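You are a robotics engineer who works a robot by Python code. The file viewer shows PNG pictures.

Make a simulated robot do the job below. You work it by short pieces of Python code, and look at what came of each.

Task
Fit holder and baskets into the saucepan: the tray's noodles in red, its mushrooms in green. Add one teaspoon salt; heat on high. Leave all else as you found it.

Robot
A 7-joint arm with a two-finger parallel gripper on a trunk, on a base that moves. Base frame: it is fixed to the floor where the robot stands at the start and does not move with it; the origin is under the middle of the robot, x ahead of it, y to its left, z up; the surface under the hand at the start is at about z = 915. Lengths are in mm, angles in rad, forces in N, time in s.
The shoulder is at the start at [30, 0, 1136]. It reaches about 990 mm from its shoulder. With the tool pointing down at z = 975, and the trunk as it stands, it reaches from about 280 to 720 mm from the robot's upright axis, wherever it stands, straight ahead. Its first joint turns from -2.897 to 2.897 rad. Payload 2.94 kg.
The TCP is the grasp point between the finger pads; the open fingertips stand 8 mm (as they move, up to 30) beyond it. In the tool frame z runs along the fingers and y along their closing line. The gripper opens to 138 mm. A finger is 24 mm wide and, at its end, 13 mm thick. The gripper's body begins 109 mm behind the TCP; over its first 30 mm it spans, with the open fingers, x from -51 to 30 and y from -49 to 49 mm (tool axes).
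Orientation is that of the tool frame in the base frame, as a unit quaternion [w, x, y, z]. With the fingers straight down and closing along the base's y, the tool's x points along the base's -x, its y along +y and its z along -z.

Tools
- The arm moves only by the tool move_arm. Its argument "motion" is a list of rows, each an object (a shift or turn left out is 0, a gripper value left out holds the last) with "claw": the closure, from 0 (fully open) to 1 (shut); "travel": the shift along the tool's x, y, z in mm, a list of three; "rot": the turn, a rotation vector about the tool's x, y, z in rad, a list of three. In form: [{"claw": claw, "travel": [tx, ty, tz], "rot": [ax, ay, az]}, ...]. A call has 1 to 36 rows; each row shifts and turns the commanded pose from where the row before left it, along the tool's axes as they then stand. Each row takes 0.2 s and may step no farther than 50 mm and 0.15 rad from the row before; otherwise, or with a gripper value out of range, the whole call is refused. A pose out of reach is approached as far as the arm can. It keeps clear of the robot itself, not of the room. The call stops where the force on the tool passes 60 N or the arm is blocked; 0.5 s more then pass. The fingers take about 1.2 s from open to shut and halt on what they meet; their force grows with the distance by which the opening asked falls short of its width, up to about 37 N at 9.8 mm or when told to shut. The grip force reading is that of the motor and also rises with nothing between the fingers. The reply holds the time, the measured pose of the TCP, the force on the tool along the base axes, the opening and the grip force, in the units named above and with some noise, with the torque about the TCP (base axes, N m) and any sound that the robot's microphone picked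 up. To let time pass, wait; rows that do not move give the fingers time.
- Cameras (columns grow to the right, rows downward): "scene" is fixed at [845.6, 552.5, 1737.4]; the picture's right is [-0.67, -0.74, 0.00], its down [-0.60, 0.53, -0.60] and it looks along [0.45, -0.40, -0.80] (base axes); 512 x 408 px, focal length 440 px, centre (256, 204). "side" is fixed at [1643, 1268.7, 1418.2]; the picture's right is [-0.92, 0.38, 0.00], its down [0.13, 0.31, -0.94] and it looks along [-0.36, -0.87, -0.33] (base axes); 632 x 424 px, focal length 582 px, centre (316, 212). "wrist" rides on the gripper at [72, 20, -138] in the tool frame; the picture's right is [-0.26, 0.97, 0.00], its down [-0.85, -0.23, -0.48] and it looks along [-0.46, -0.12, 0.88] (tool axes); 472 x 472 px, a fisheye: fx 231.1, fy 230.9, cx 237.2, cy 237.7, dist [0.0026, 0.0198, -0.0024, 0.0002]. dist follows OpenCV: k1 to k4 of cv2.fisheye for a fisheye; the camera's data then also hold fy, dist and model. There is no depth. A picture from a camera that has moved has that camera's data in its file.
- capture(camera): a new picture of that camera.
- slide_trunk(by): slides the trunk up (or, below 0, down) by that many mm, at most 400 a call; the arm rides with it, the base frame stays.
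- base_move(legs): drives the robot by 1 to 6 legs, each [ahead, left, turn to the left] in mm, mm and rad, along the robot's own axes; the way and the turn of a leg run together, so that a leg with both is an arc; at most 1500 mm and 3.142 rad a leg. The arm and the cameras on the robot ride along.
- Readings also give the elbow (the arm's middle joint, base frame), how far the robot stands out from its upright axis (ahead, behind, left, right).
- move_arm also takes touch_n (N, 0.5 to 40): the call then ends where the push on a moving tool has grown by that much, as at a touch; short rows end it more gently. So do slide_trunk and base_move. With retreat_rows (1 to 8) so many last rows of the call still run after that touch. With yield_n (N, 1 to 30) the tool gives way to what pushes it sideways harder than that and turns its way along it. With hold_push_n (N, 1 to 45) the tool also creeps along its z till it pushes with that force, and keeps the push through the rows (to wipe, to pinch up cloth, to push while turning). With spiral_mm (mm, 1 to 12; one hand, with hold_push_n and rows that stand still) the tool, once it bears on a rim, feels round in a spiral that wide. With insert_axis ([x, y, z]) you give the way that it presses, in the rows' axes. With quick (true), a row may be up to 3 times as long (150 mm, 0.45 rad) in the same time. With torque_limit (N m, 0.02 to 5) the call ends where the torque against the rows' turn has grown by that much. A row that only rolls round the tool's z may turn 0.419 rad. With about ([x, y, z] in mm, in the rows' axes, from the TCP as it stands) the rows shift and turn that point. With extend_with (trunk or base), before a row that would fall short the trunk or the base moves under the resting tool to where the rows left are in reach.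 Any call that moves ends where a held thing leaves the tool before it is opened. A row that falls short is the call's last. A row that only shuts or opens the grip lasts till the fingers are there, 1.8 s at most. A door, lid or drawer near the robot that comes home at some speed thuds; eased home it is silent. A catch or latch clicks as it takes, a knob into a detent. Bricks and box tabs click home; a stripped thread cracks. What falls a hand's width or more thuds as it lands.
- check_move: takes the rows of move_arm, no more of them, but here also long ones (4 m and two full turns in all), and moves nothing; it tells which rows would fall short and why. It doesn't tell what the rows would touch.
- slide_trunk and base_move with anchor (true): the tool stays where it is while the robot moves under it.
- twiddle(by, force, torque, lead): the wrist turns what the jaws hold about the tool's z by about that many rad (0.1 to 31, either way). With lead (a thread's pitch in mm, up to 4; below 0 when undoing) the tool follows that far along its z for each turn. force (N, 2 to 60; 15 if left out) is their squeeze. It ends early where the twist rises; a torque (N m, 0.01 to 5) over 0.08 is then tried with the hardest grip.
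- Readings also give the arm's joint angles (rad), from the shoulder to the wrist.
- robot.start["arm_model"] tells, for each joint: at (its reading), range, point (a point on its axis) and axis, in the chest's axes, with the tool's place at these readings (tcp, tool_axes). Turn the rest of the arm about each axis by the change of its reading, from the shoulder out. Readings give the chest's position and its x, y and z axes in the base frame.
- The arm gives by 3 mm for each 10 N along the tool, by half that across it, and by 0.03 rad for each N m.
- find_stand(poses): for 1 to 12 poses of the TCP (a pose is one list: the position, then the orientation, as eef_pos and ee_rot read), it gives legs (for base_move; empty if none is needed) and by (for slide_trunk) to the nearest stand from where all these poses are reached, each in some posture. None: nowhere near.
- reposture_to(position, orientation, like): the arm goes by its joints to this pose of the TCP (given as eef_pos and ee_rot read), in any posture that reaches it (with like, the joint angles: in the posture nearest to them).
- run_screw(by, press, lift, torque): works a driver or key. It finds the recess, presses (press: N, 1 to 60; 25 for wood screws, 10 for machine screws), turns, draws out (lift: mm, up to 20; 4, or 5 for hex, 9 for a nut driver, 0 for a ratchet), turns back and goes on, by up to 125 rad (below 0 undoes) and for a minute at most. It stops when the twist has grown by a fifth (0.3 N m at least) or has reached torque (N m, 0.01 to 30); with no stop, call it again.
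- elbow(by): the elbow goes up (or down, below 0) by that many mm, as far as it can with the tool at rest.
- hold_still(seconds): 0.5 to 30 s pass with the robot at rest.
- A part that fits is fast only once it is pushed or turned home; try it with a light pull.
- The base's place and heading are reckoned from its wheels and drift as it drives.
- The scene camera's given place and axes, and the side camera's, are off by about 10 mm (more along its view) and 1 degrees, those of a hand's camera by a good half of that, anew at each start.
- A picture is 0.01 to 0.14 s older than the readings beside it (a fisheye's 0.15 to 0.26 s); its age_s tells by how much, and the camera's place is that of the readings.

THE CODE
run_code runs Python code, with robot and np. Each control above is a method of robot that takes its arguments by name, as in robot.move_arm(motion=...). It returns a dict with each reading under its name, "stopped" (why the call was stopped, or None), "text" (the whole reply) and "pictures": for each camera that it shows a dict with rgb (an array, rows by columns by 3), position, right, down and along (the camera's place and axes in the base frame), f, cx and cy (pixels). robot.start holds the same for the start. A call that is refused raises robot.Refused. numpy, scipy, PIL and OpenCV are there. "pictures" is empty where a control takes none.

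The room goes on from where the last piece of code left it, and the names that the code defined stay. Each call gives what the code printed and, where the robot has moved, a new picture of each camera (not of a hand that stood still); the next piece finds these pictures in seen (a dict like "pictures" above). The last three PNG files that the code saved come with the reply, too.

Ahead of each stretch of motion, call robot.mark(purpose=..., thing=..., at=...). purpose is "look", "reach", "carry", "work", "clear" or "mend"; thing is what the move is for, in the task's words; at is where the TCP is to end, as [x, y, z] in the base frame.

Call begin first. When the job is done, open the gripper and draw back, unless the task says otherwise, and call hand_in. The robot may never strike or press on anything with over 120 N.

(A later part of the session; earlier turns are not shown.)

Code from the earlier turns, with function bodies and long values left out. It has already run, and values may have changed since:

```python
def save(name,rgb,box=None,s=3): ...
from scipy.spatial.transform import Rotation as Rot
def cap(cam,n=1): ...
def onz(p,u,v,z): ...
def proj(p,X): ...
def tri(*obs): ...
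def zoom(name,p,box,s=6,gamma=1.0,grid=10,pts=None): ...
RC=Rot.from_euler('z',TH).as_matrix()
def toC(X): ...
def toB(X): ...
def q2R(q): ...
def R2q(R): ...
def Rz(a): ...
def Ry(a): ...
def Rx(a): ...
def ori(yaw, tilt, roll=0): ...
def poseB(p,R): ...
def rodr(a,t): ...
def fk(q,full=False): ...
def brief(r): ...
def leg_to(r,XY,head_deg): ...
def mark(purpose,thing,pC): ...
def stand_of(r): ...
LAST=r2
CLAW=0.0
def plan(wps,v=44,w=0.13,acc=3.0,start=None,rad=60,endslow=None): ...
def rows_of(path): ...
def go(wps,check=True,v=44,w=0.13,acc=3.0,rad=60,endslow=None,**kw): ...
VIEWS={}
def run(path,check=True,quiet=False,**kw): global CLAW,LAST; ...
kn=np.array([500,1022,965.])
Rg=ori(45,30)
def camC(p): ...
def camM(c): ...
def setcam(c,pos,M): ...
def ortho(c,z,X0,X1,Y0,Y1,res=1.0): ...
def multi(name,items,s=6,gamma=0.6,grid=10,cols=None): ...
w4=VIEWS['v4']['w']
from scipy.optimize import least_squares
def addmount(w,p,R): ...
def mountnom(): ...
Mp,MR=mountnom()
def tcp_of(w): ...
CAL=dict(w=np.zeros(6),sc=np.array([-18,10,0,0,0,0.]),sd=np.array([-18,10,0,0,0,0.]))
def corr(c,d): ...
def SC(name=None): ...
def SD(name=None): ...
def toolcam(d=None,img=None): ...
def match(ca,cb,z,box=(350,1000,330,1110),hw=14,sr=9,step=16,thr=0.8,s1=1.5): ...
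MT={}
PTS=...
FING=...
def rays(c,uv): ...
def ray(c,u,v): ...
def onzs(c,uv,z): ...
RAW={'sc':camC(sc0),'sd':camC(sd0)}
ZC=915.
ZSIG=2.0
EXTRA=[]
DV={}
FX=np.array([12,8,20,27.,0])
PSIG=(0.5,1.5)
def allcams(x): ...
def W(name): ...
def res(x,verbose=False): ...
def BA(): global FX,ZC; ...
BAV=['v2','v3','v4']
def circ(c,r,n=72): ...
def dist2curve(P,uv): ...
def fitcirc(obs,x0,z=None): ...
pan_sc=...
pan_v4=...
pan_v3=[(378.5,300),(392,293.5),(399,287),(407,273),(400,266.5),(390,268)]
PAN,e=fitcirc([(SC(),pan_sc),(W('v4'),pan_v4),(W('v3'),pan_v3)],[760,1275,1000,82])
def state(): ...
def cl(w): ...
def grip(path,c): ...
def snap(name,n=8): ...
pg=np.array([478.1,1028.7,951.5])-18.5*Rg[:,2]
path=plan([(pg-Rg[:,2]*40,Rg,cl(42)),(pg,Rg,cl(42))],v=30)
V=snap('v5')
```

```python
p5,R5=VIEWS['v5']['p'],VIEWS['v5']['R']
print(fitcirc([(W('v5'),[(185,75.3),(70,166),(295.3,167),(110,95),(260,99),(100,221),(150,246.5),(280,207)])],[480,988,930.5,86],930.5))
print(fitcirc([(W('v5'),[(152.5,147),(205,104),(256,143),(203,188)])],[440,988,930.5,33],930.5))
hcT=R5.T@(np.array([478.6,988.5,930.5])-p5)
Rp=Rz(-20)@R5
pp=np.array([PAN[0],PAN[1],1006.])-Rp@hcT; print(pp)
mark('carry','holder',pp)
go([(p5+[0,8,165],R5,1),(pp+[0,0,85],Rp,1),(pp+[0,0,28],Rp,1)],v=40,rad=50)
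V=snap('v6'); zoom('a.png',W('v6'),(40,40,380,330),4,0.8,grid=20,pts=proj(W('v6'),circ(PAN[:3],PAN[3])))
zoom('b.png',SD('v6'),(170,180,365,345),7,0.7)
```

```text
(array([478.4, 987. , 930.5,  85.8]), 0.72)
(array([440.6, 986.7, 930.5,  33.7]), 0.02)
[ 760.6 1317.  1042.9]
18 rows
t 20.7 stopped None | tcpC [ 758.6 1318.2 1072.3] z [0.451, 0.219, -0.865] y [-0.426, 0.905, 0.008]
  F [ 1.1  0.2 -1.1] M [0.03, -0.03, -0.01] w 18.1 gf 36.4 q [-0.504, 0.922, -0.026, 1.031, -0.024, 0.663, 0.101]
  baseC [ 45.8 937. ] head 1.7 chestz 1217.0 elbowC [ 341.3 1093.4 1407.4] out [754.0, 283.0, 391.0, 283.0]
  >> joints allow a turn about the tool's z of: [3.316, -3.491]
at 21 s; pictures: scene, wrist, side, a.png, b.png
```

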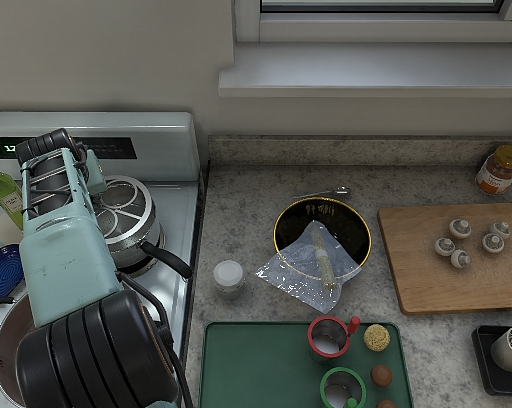

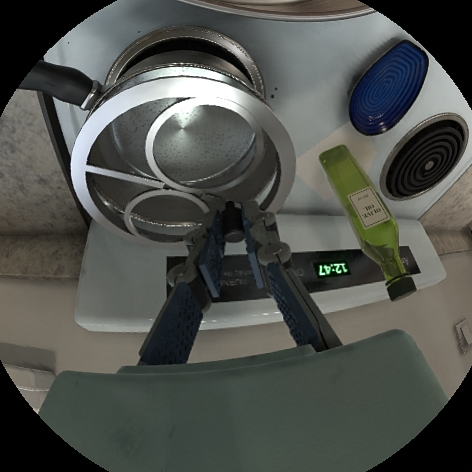

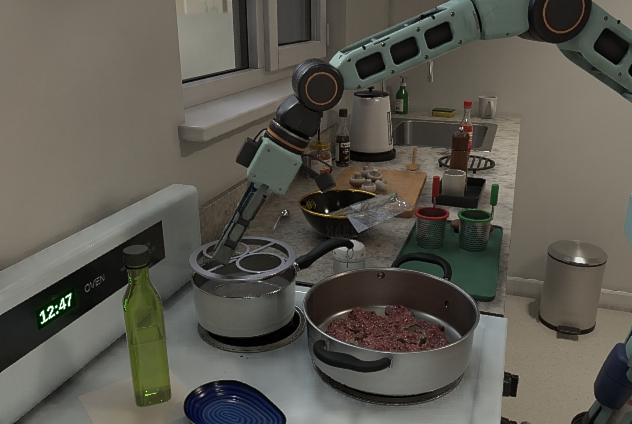

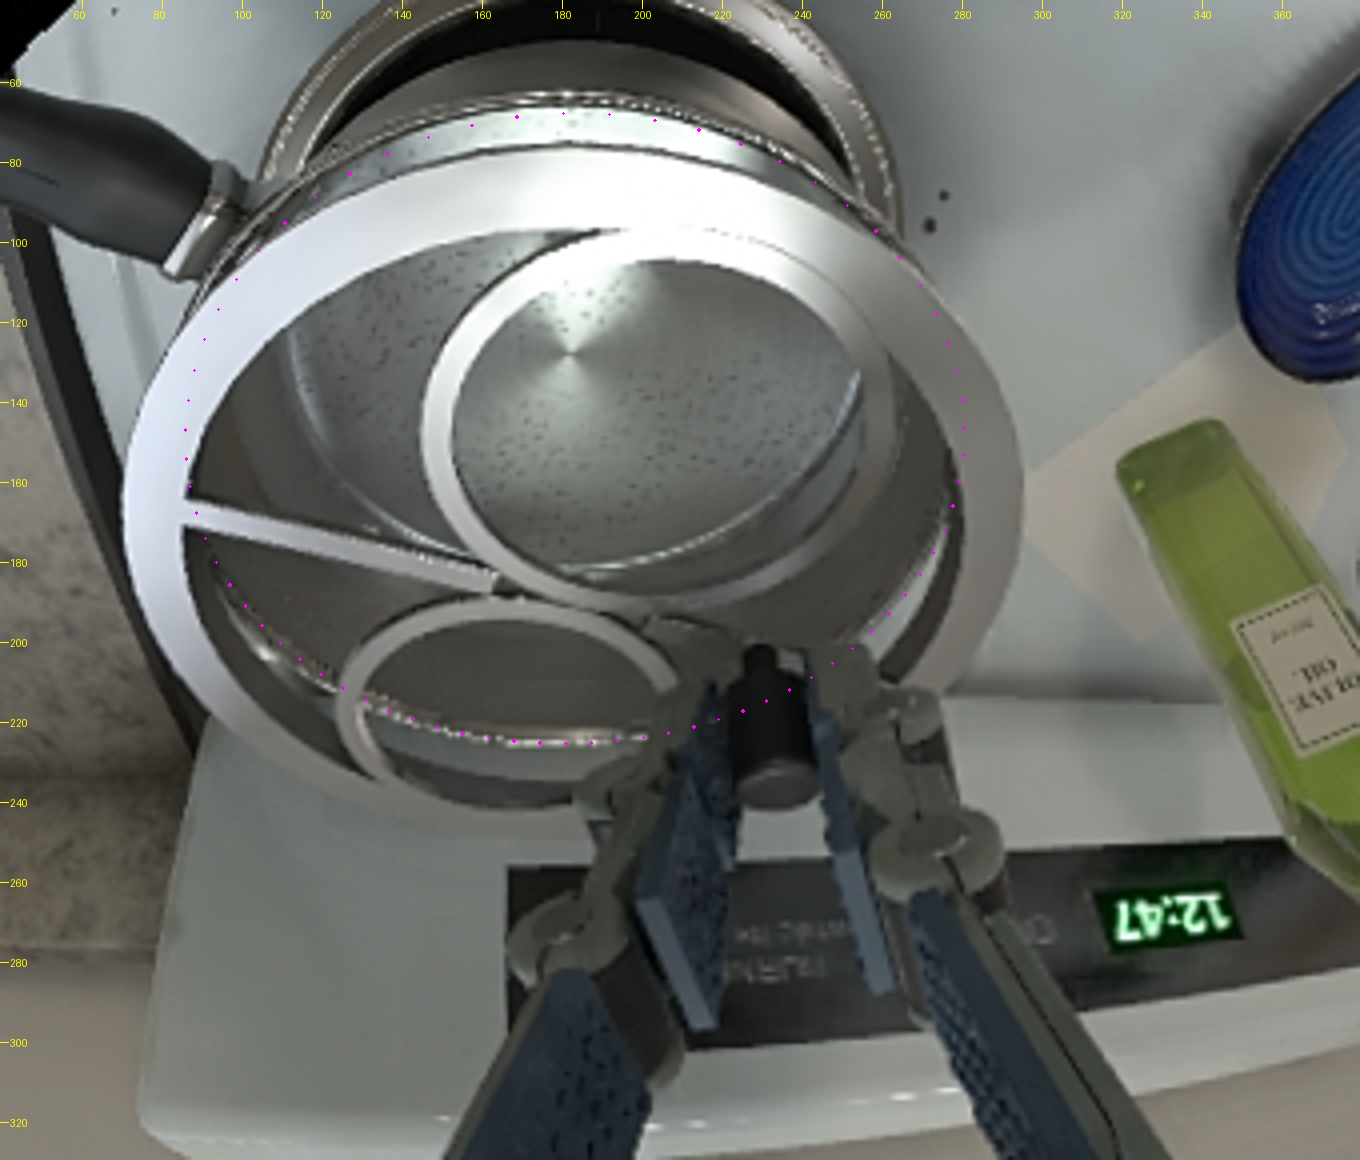

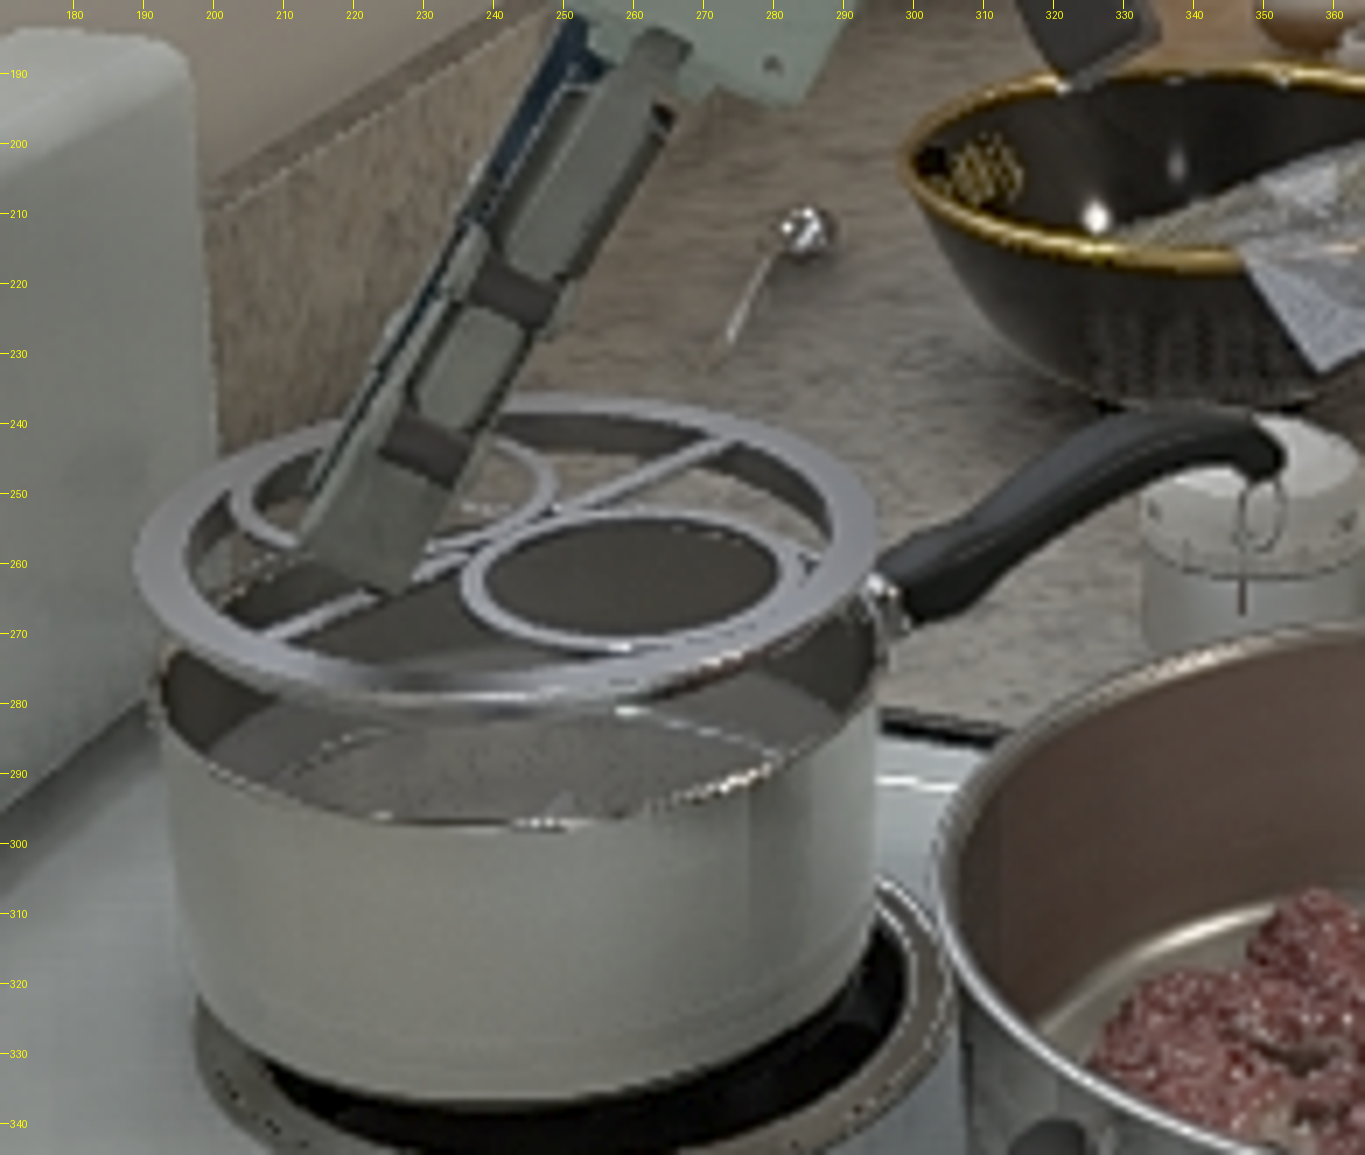

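```python
pan_v6=[(182,64),(160,66),(205,65.8),(228,74.5),(130,78),(105,203),(132,215.5),(150,222),(175,225),(195,224),(110,91)]
print(fitcirc([(W('v6'),pan_v6)],PAN,1004))
pa,e=fitcirc([(SC(),pan_sc),(W('v4'),pan_v4),(W('v3'),pan_v3),(W('v6'),pan_v6)],PAN); print(pa,e)
p6,R6=VIEWS['v6']['p'],VIEWS['v6']['R']
hcT=R5.T@(np.array([479.2,987.0,930.5])-p5)
h=p6+R6@hcT; print('holder now',h, 'normal',(R6@R5.T)[:,2].round(4).tolist())
print('side holder',fitcirc([(SD(),[(188.3,260),(295,254),(247,235.8),(240,278.5)])],[*h,86],h[2]),'side pan',fitcirc([(SD(),[(191.5,277),(296,272),(250,251.8),(238,297)])],PAN,1004))
```

```text
(array([ 752.9, 1282.3, 1004. ,   85.2]), 1.21)
[ 751.8 1282.5 1005.7   84.2] 0.77
holder now [ 752.1 1283.5 1035.3] normal [-0.0001, -0.0023, 1.0]
side holder (array([ 755.8, 1287.3, 1035.3,   84.3]), 0.11) side pan (array([ 754.9, 1284.8, 1004. ,   83.8]), 0.0)
at 21 s; pictures: none, as the robot has not moved
```

```python
def line(pts,c=None,R=None):
    p,R0=state(); return [(p,R0,CLAW)]+[(p+np.array(d,float),R0 if R is None else R,CLAW if c is None else c) for d in pts]
r=run(line([(0,-0.7,-5),(0,-1.3,-10),(0,-1.3,-15),(0,-1.3,-19),(0,-1.3,-23),(0,-1.3,-26),(0,-1.3,-28),(0,-1.3,-29.5),(0,-1.3,-31),(0,-1.3,-32.5),(0,-1.3,-34)]),touch_n=4)
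V=snap('v7'); print(V['p']+V['R']@hcT)
zoom('a.png',W('v7'),(40,40,380,330),4,0.8,grid=20)
zoom('b.png',SD('v7'),(170,180,365,345),7,0.7)
```

```text
11 rows
t 23.4 stopped stopped in row 11: the force on the tool changed by as much as was asked; the commanded pose now lies on the row's line, as far along as the tool got | tcpC [ 760.  1316.9 1043.5] z [0.455, 0.218, -0.863] y [-0.425, 0.905, 0.004]
  F [ 0.8 -0.3  1. ] M [-0.08, -0.08, -0.04] w 18.1 gf 36.6 q [-0.503, 0.955, -0.028, 1.056, -0.026, 0.607, 0.101]
  baseC [ 45.8 937. ] head 1.7 chestz 1217.0 elbowC [ 345.4 1097.7 1396.6] out [755.0, 283.0, 389.0, 283.0]
  >> joints allow a turn about the tool's z of: [3.316, -3.491]
  >> stopped in row 11: the force on the tool changed by as much as was asked; the commanded pose now lies on the row's line, as far along as the tool got
[ 754.2 1281.4 1006.7]
at 23 s; pictures: scene, wrist, side, a.png, b.png
```

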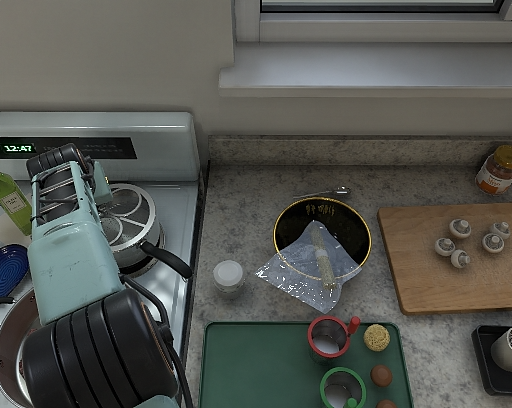

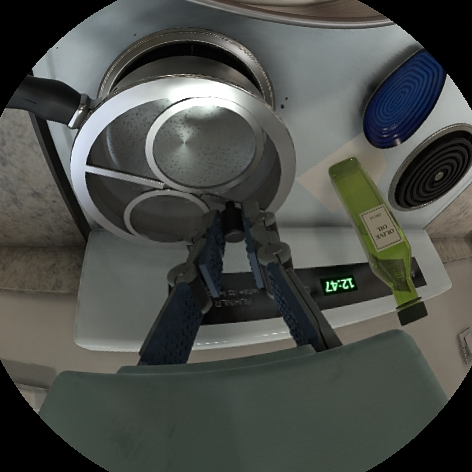

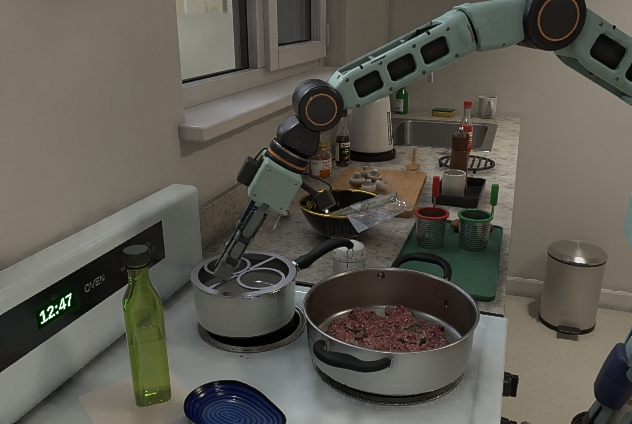

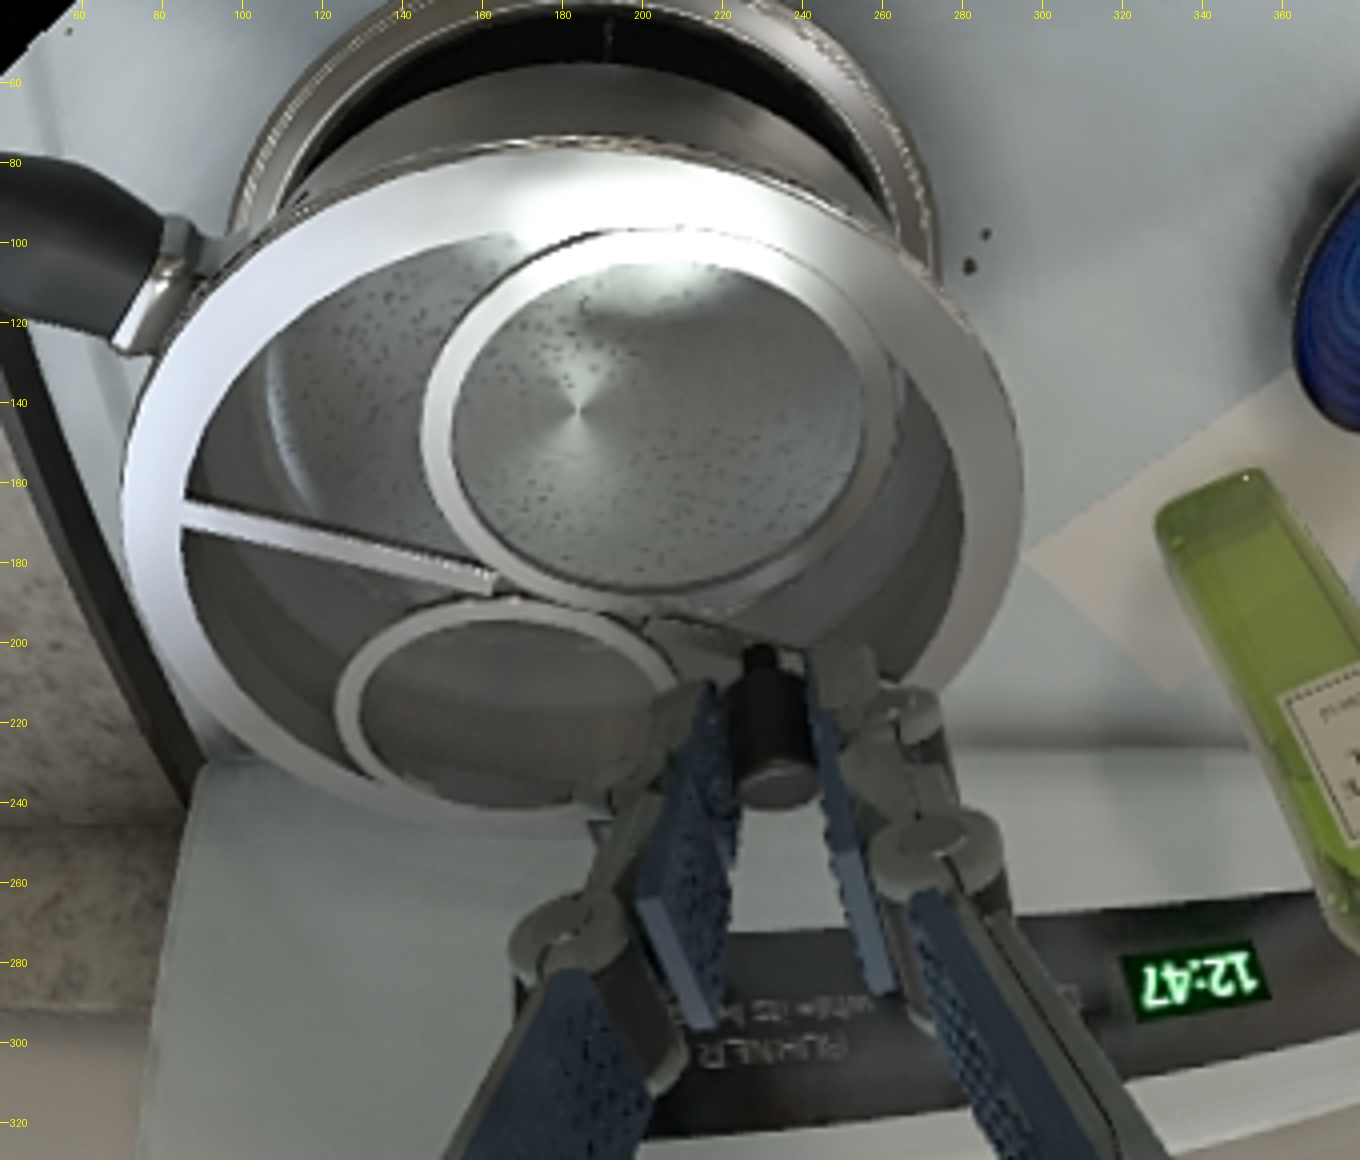

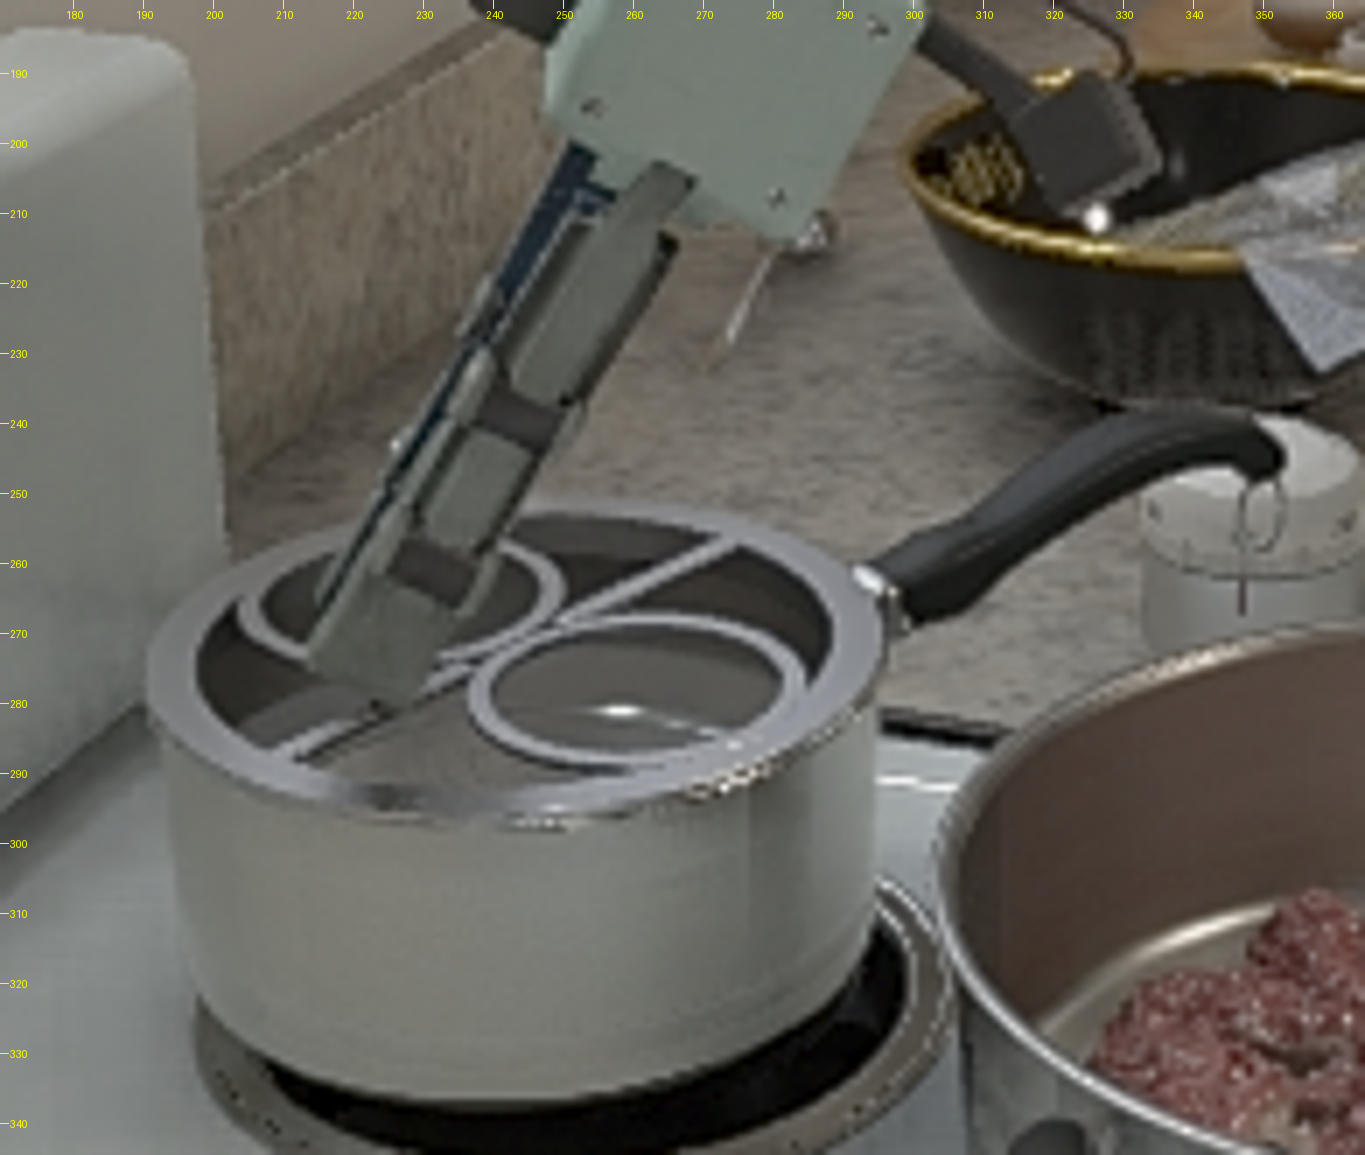

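```python
HC=VIEWS['v7']['p']+VIEWS['v7']['R']@hcT
def opened(c,wps,**kw):
    global CLAW
    p,R=state(); c0=CLAW; CLAW=c
    path=plan(wps,start=(p,R),**kw); CLAW=c0
    return [(p,R,c0)]+path
p,R=state()
mark('clear','holder',[690,1160,1165])
run(opened(cl(42),[(p+[-20,-10,70],R,None),((690,1160,1165),ori(0,32),None)]))
V=snap('v8',12); zoom('a.png',V['w'],(0,0,472,400),3,0.8,grid=20)
zoom('b.png',SC('v8'),(50,165,210,300),8,0.8)
```

```text
9 rows
t 26.1 stopped None | tcpC [ 689.3 1159.5 1166.2] z [0.53, 0.004, -0.848] y [-0.004, 1.0, 0.002]
  F [-0.2 -0.2 -0.5] M [-0.02, 0.02, 0.01] w 42.0 gf 0.0 q [-0.648, 0.478, -0.321, 1.578, -0.127, 0.595, 0.511]
  baseC [ 45.8 937. ] head 1.7 chestz 1217.0 elbowC [ 234.3 1051.7 1522.8] out [676.0, 283.0, 283.0, 283.0]
  >> joints allow a turn about the tool's z of: [3.316, -4.014]
at 26 s; pictures: scene, wrist, side, a.png, b.png
```

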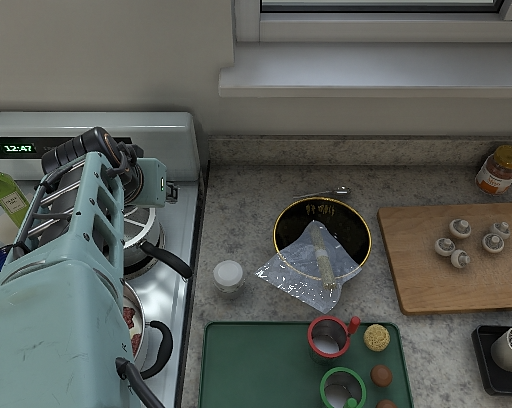

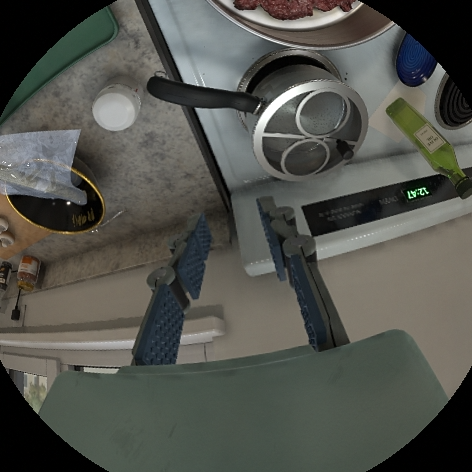

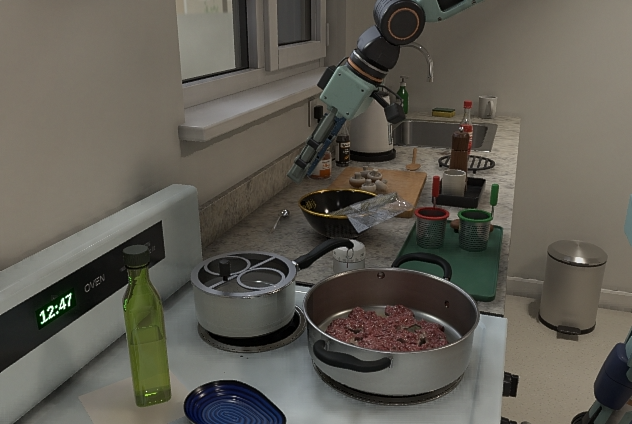

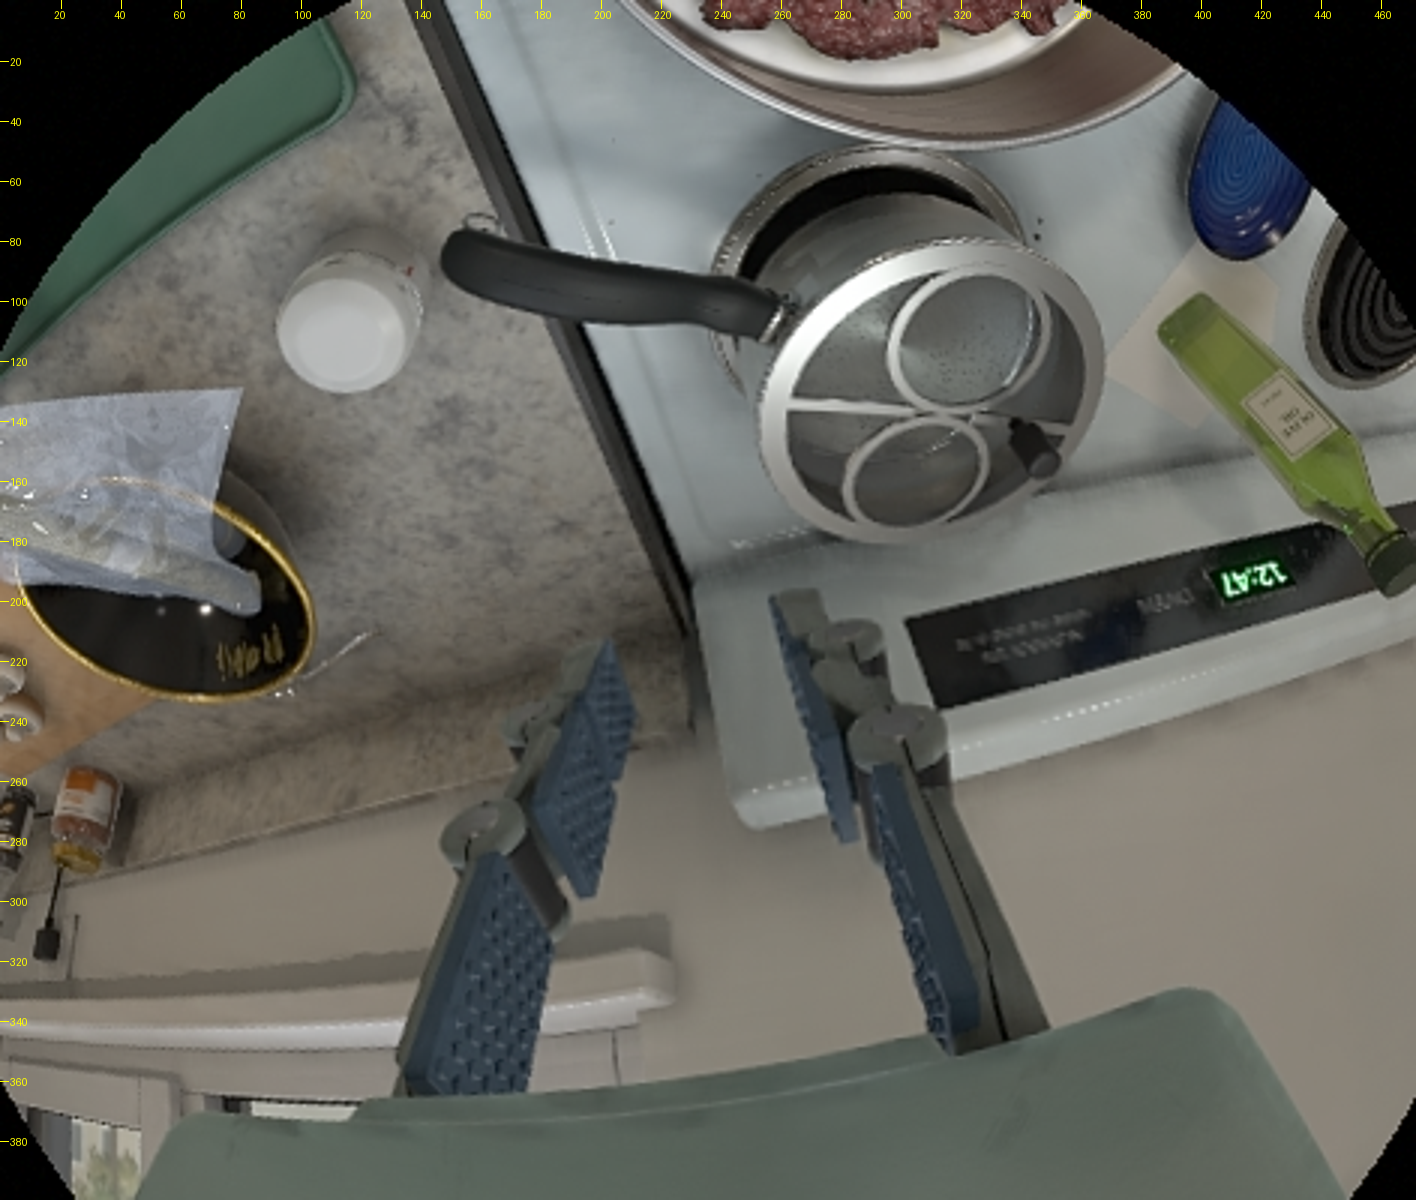

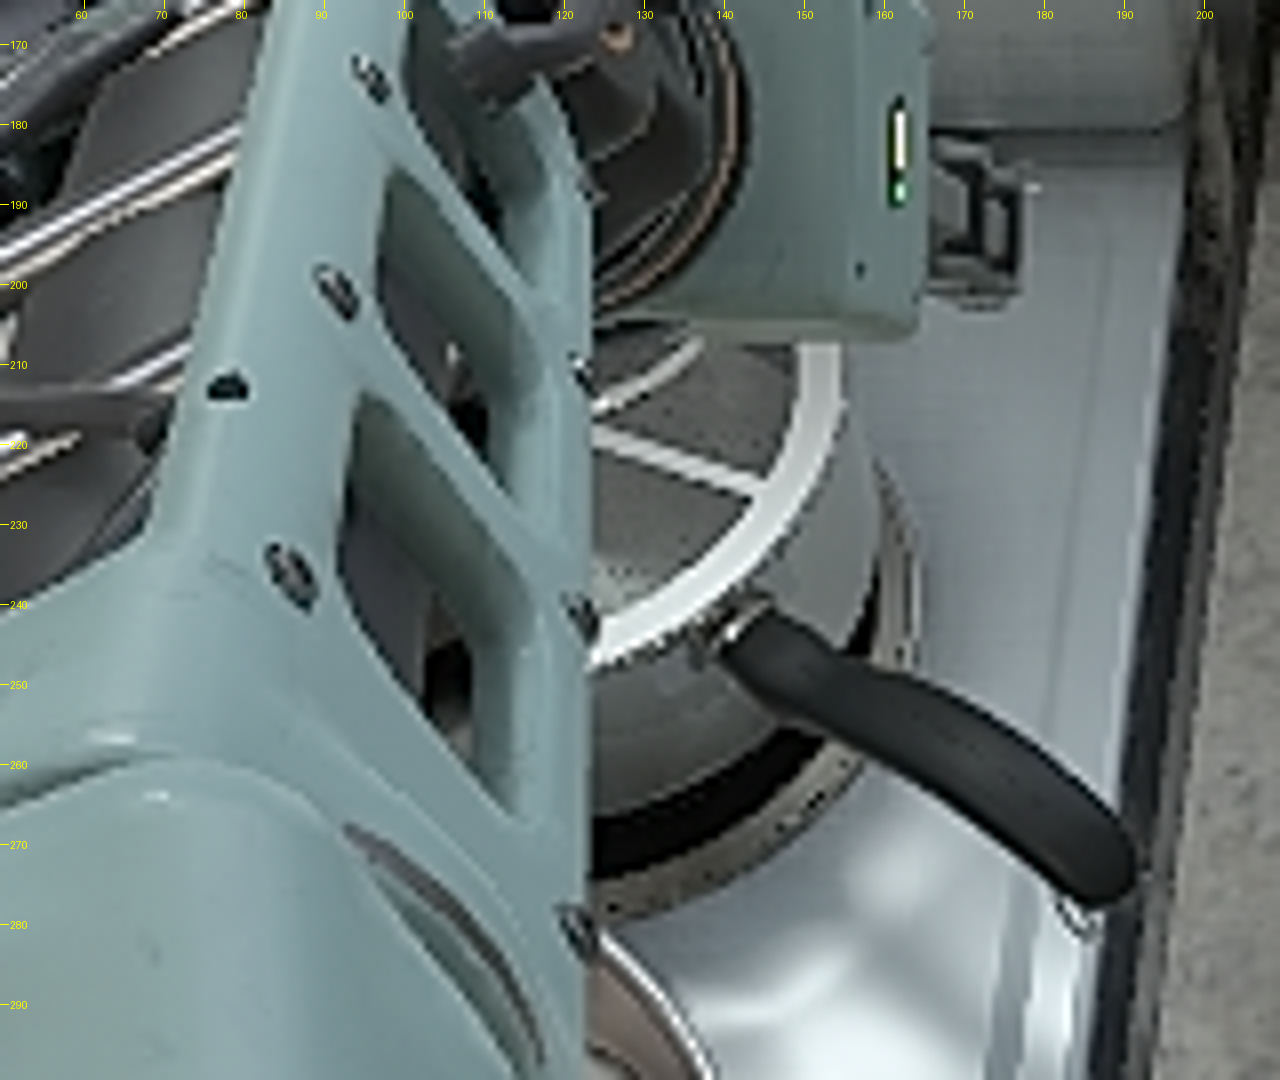

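```python
Rg=ori(-35,35); pg=np.array([519.3,826.7,1046])-17*Rg[:,2]
mark('reach','red basket',pg)
path=plan([(pg-Rg[:,2]*85,Rg,cl(42)),(pg,Rg,cl(42))],rad=35,endslow=4)
run(grip(path,1.0))
V=snap('v9'); zoom('a.png',W('v9'),(100,60,380,330),5,0.8,grid=20,pts=proj(W('v9'),circ([518.6,860.8,994],37)))
```

```text
14 rows
t 29.9 stopped None | tcpC [ 509.9  831.4 1062. ] z [0.47, -0.337, -0.816] y [0.578, 0.816, -0.004]
  F [-0.9 -0.7 -0.5] M [-0.01, -0.01, 0.0] w 14.5 gf 36.1 q [-0.845, 0.298, -1.002, 2.424, -1.269, 0.077, 1.824]
  baseC [ 45.8 937. ] head 1.7 chestz 1217.3 elbowC [ 178.6 1013.1 1555.2] out [493.0, 283.0, 283.0, 283.0]
  >> joints allow a turn about the tool's z of: [3.84, -5.061]
at 30 s; pictures: scene, wrist, side, a.png
```

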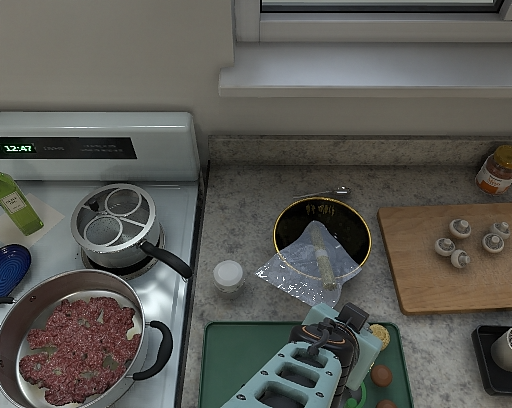

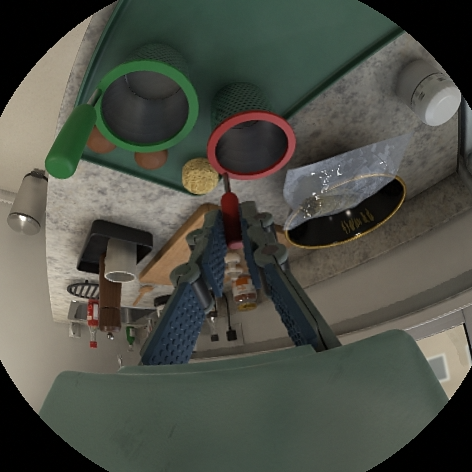

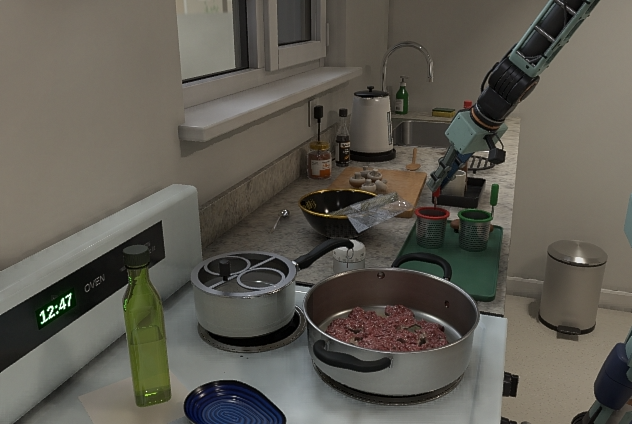

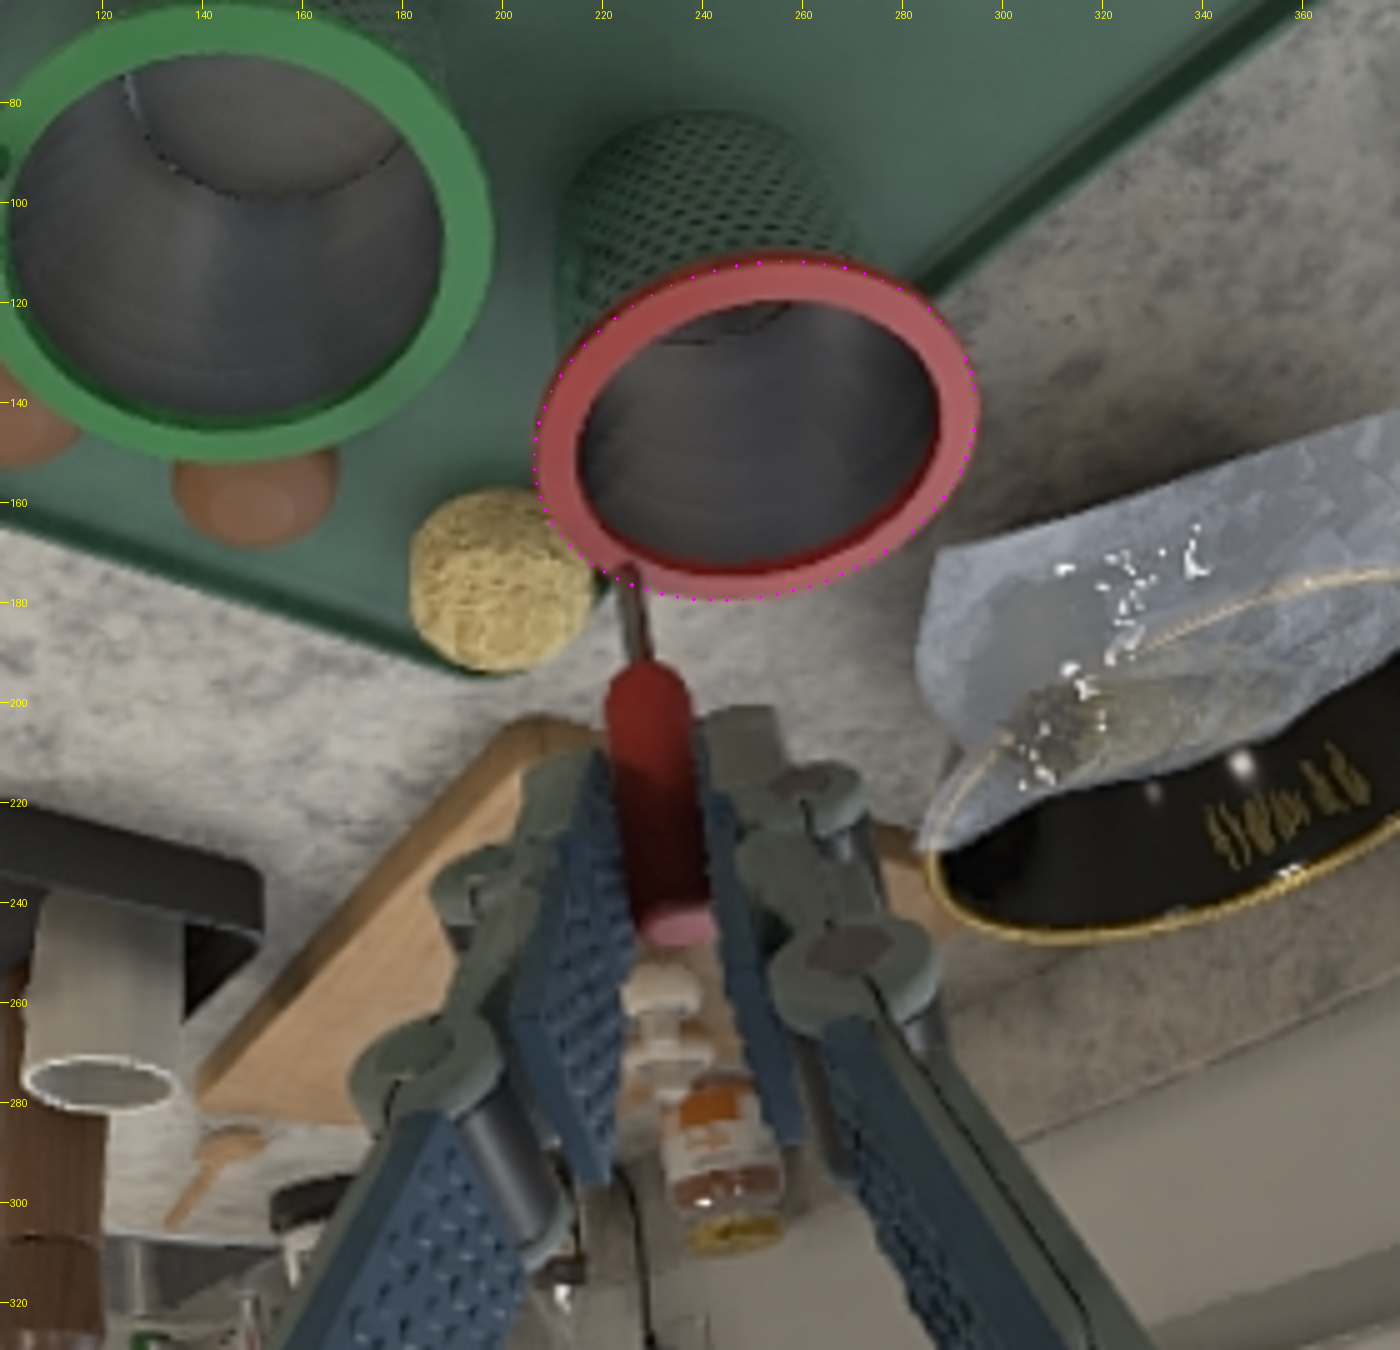

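```python
u=np.array([np.cos(np.radians(-19.6)),np.sin(np.radians(-19.6)),0])
print(HC+38.7*u,HC-38.7*u)
print('v7 near',fitcirc([(W('v7'),[(152.5,147),(205,104.3),(256,143),(203,188)])],[718,1294,1006.7,33],1006.7))
print('v7 far',fitcirc([(W('v7'),[(129,217),(166,194),(170,241.3),(203,210)])],[790,1268,1006.7,33],1006.7))
print('v8 far',fitcirc([(W('v8'),[(284,162),(310,139.5),(325.7,153),(300,174.5)])],[790,1268,1006.7,33],1006.7))
FAR=HC+38.7*u; NEAR=HC-38.7*u
p9,R9=VIEWS['v9']['p'],VIEWS['v9']['R']
bT=R9.T@(np.array([518.7,861.0,994])-p9)
Rp=Rz(80)@R9; pp=FAR+[0,0,4]-Rp@bT; print(pp)
mark('carry','red basket',pp)
go([(p9+[0,5,160],R9,1),(pp+[0,0,140],Rp,1),(pp+[0,0,88],Rp,1)],rad=50)
V=snap('v10'); b=V['p']+V['R']@bT; print(b)
zoom('a.png',W('v10'),(150,30,380,230),6,0.8,grid=20,pts=np.vstack([proj(W('v10'),circ(b,37)),proj(W('v10'),circ(FAR,33.3)),proj(W('v10'),circ(NEAR,33.3)),proj(W('v10'),circ(HC,86))]))
zoom('b.png',SD('v10'),(170,160,330,310),8,0.7,pts=np.vstack([proj(SD(),circ(b,37,36)),proj(SD(),circ(FAR,33.3,36))]))
```

```text
[ 790.6 1268.4 1006.7] [ 717.7 1294.4 1006.7]
v7 near (array([ 717.9, 1294.5, 1006.7,   33.6]), 0.04)
v7 far (array([ 791.7, 1268.8, 1006.7,   33.6]), 0.18)
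v8 far (array([ 786.5, 1267.5, 1006.7,   32.9]), 0.29)
[ 818.1 1254.8 1079.2]
19 rows
t 34.2 stopped None | tcpC [ 819.5 1256.2 1166.2] z [0.408, 0.409, -0.816] y [-0.705, 0.71, 0.003]
  F [-0.3  0.6 -0.3] M [0.01, -0.06, 0.01] w 14.5 gf 36.9 q [-0.328, 0.949, -0.112, 0.75, 0.449, 0.922, -0.641]
  baseC [ 45.8 937. ] head 1.7 chestz 1216.8 elbowC [ 370.8 1040.9 1396.9] out [813.0, 283.0, 328.0, 283.0]
  >> joints allow a turn about the tool's z of: [3.84, -2.618]
[ 791.9 1269.9 1097.8]
at 34 s; pictures: scene, wrist, side, a.png, b.png
```

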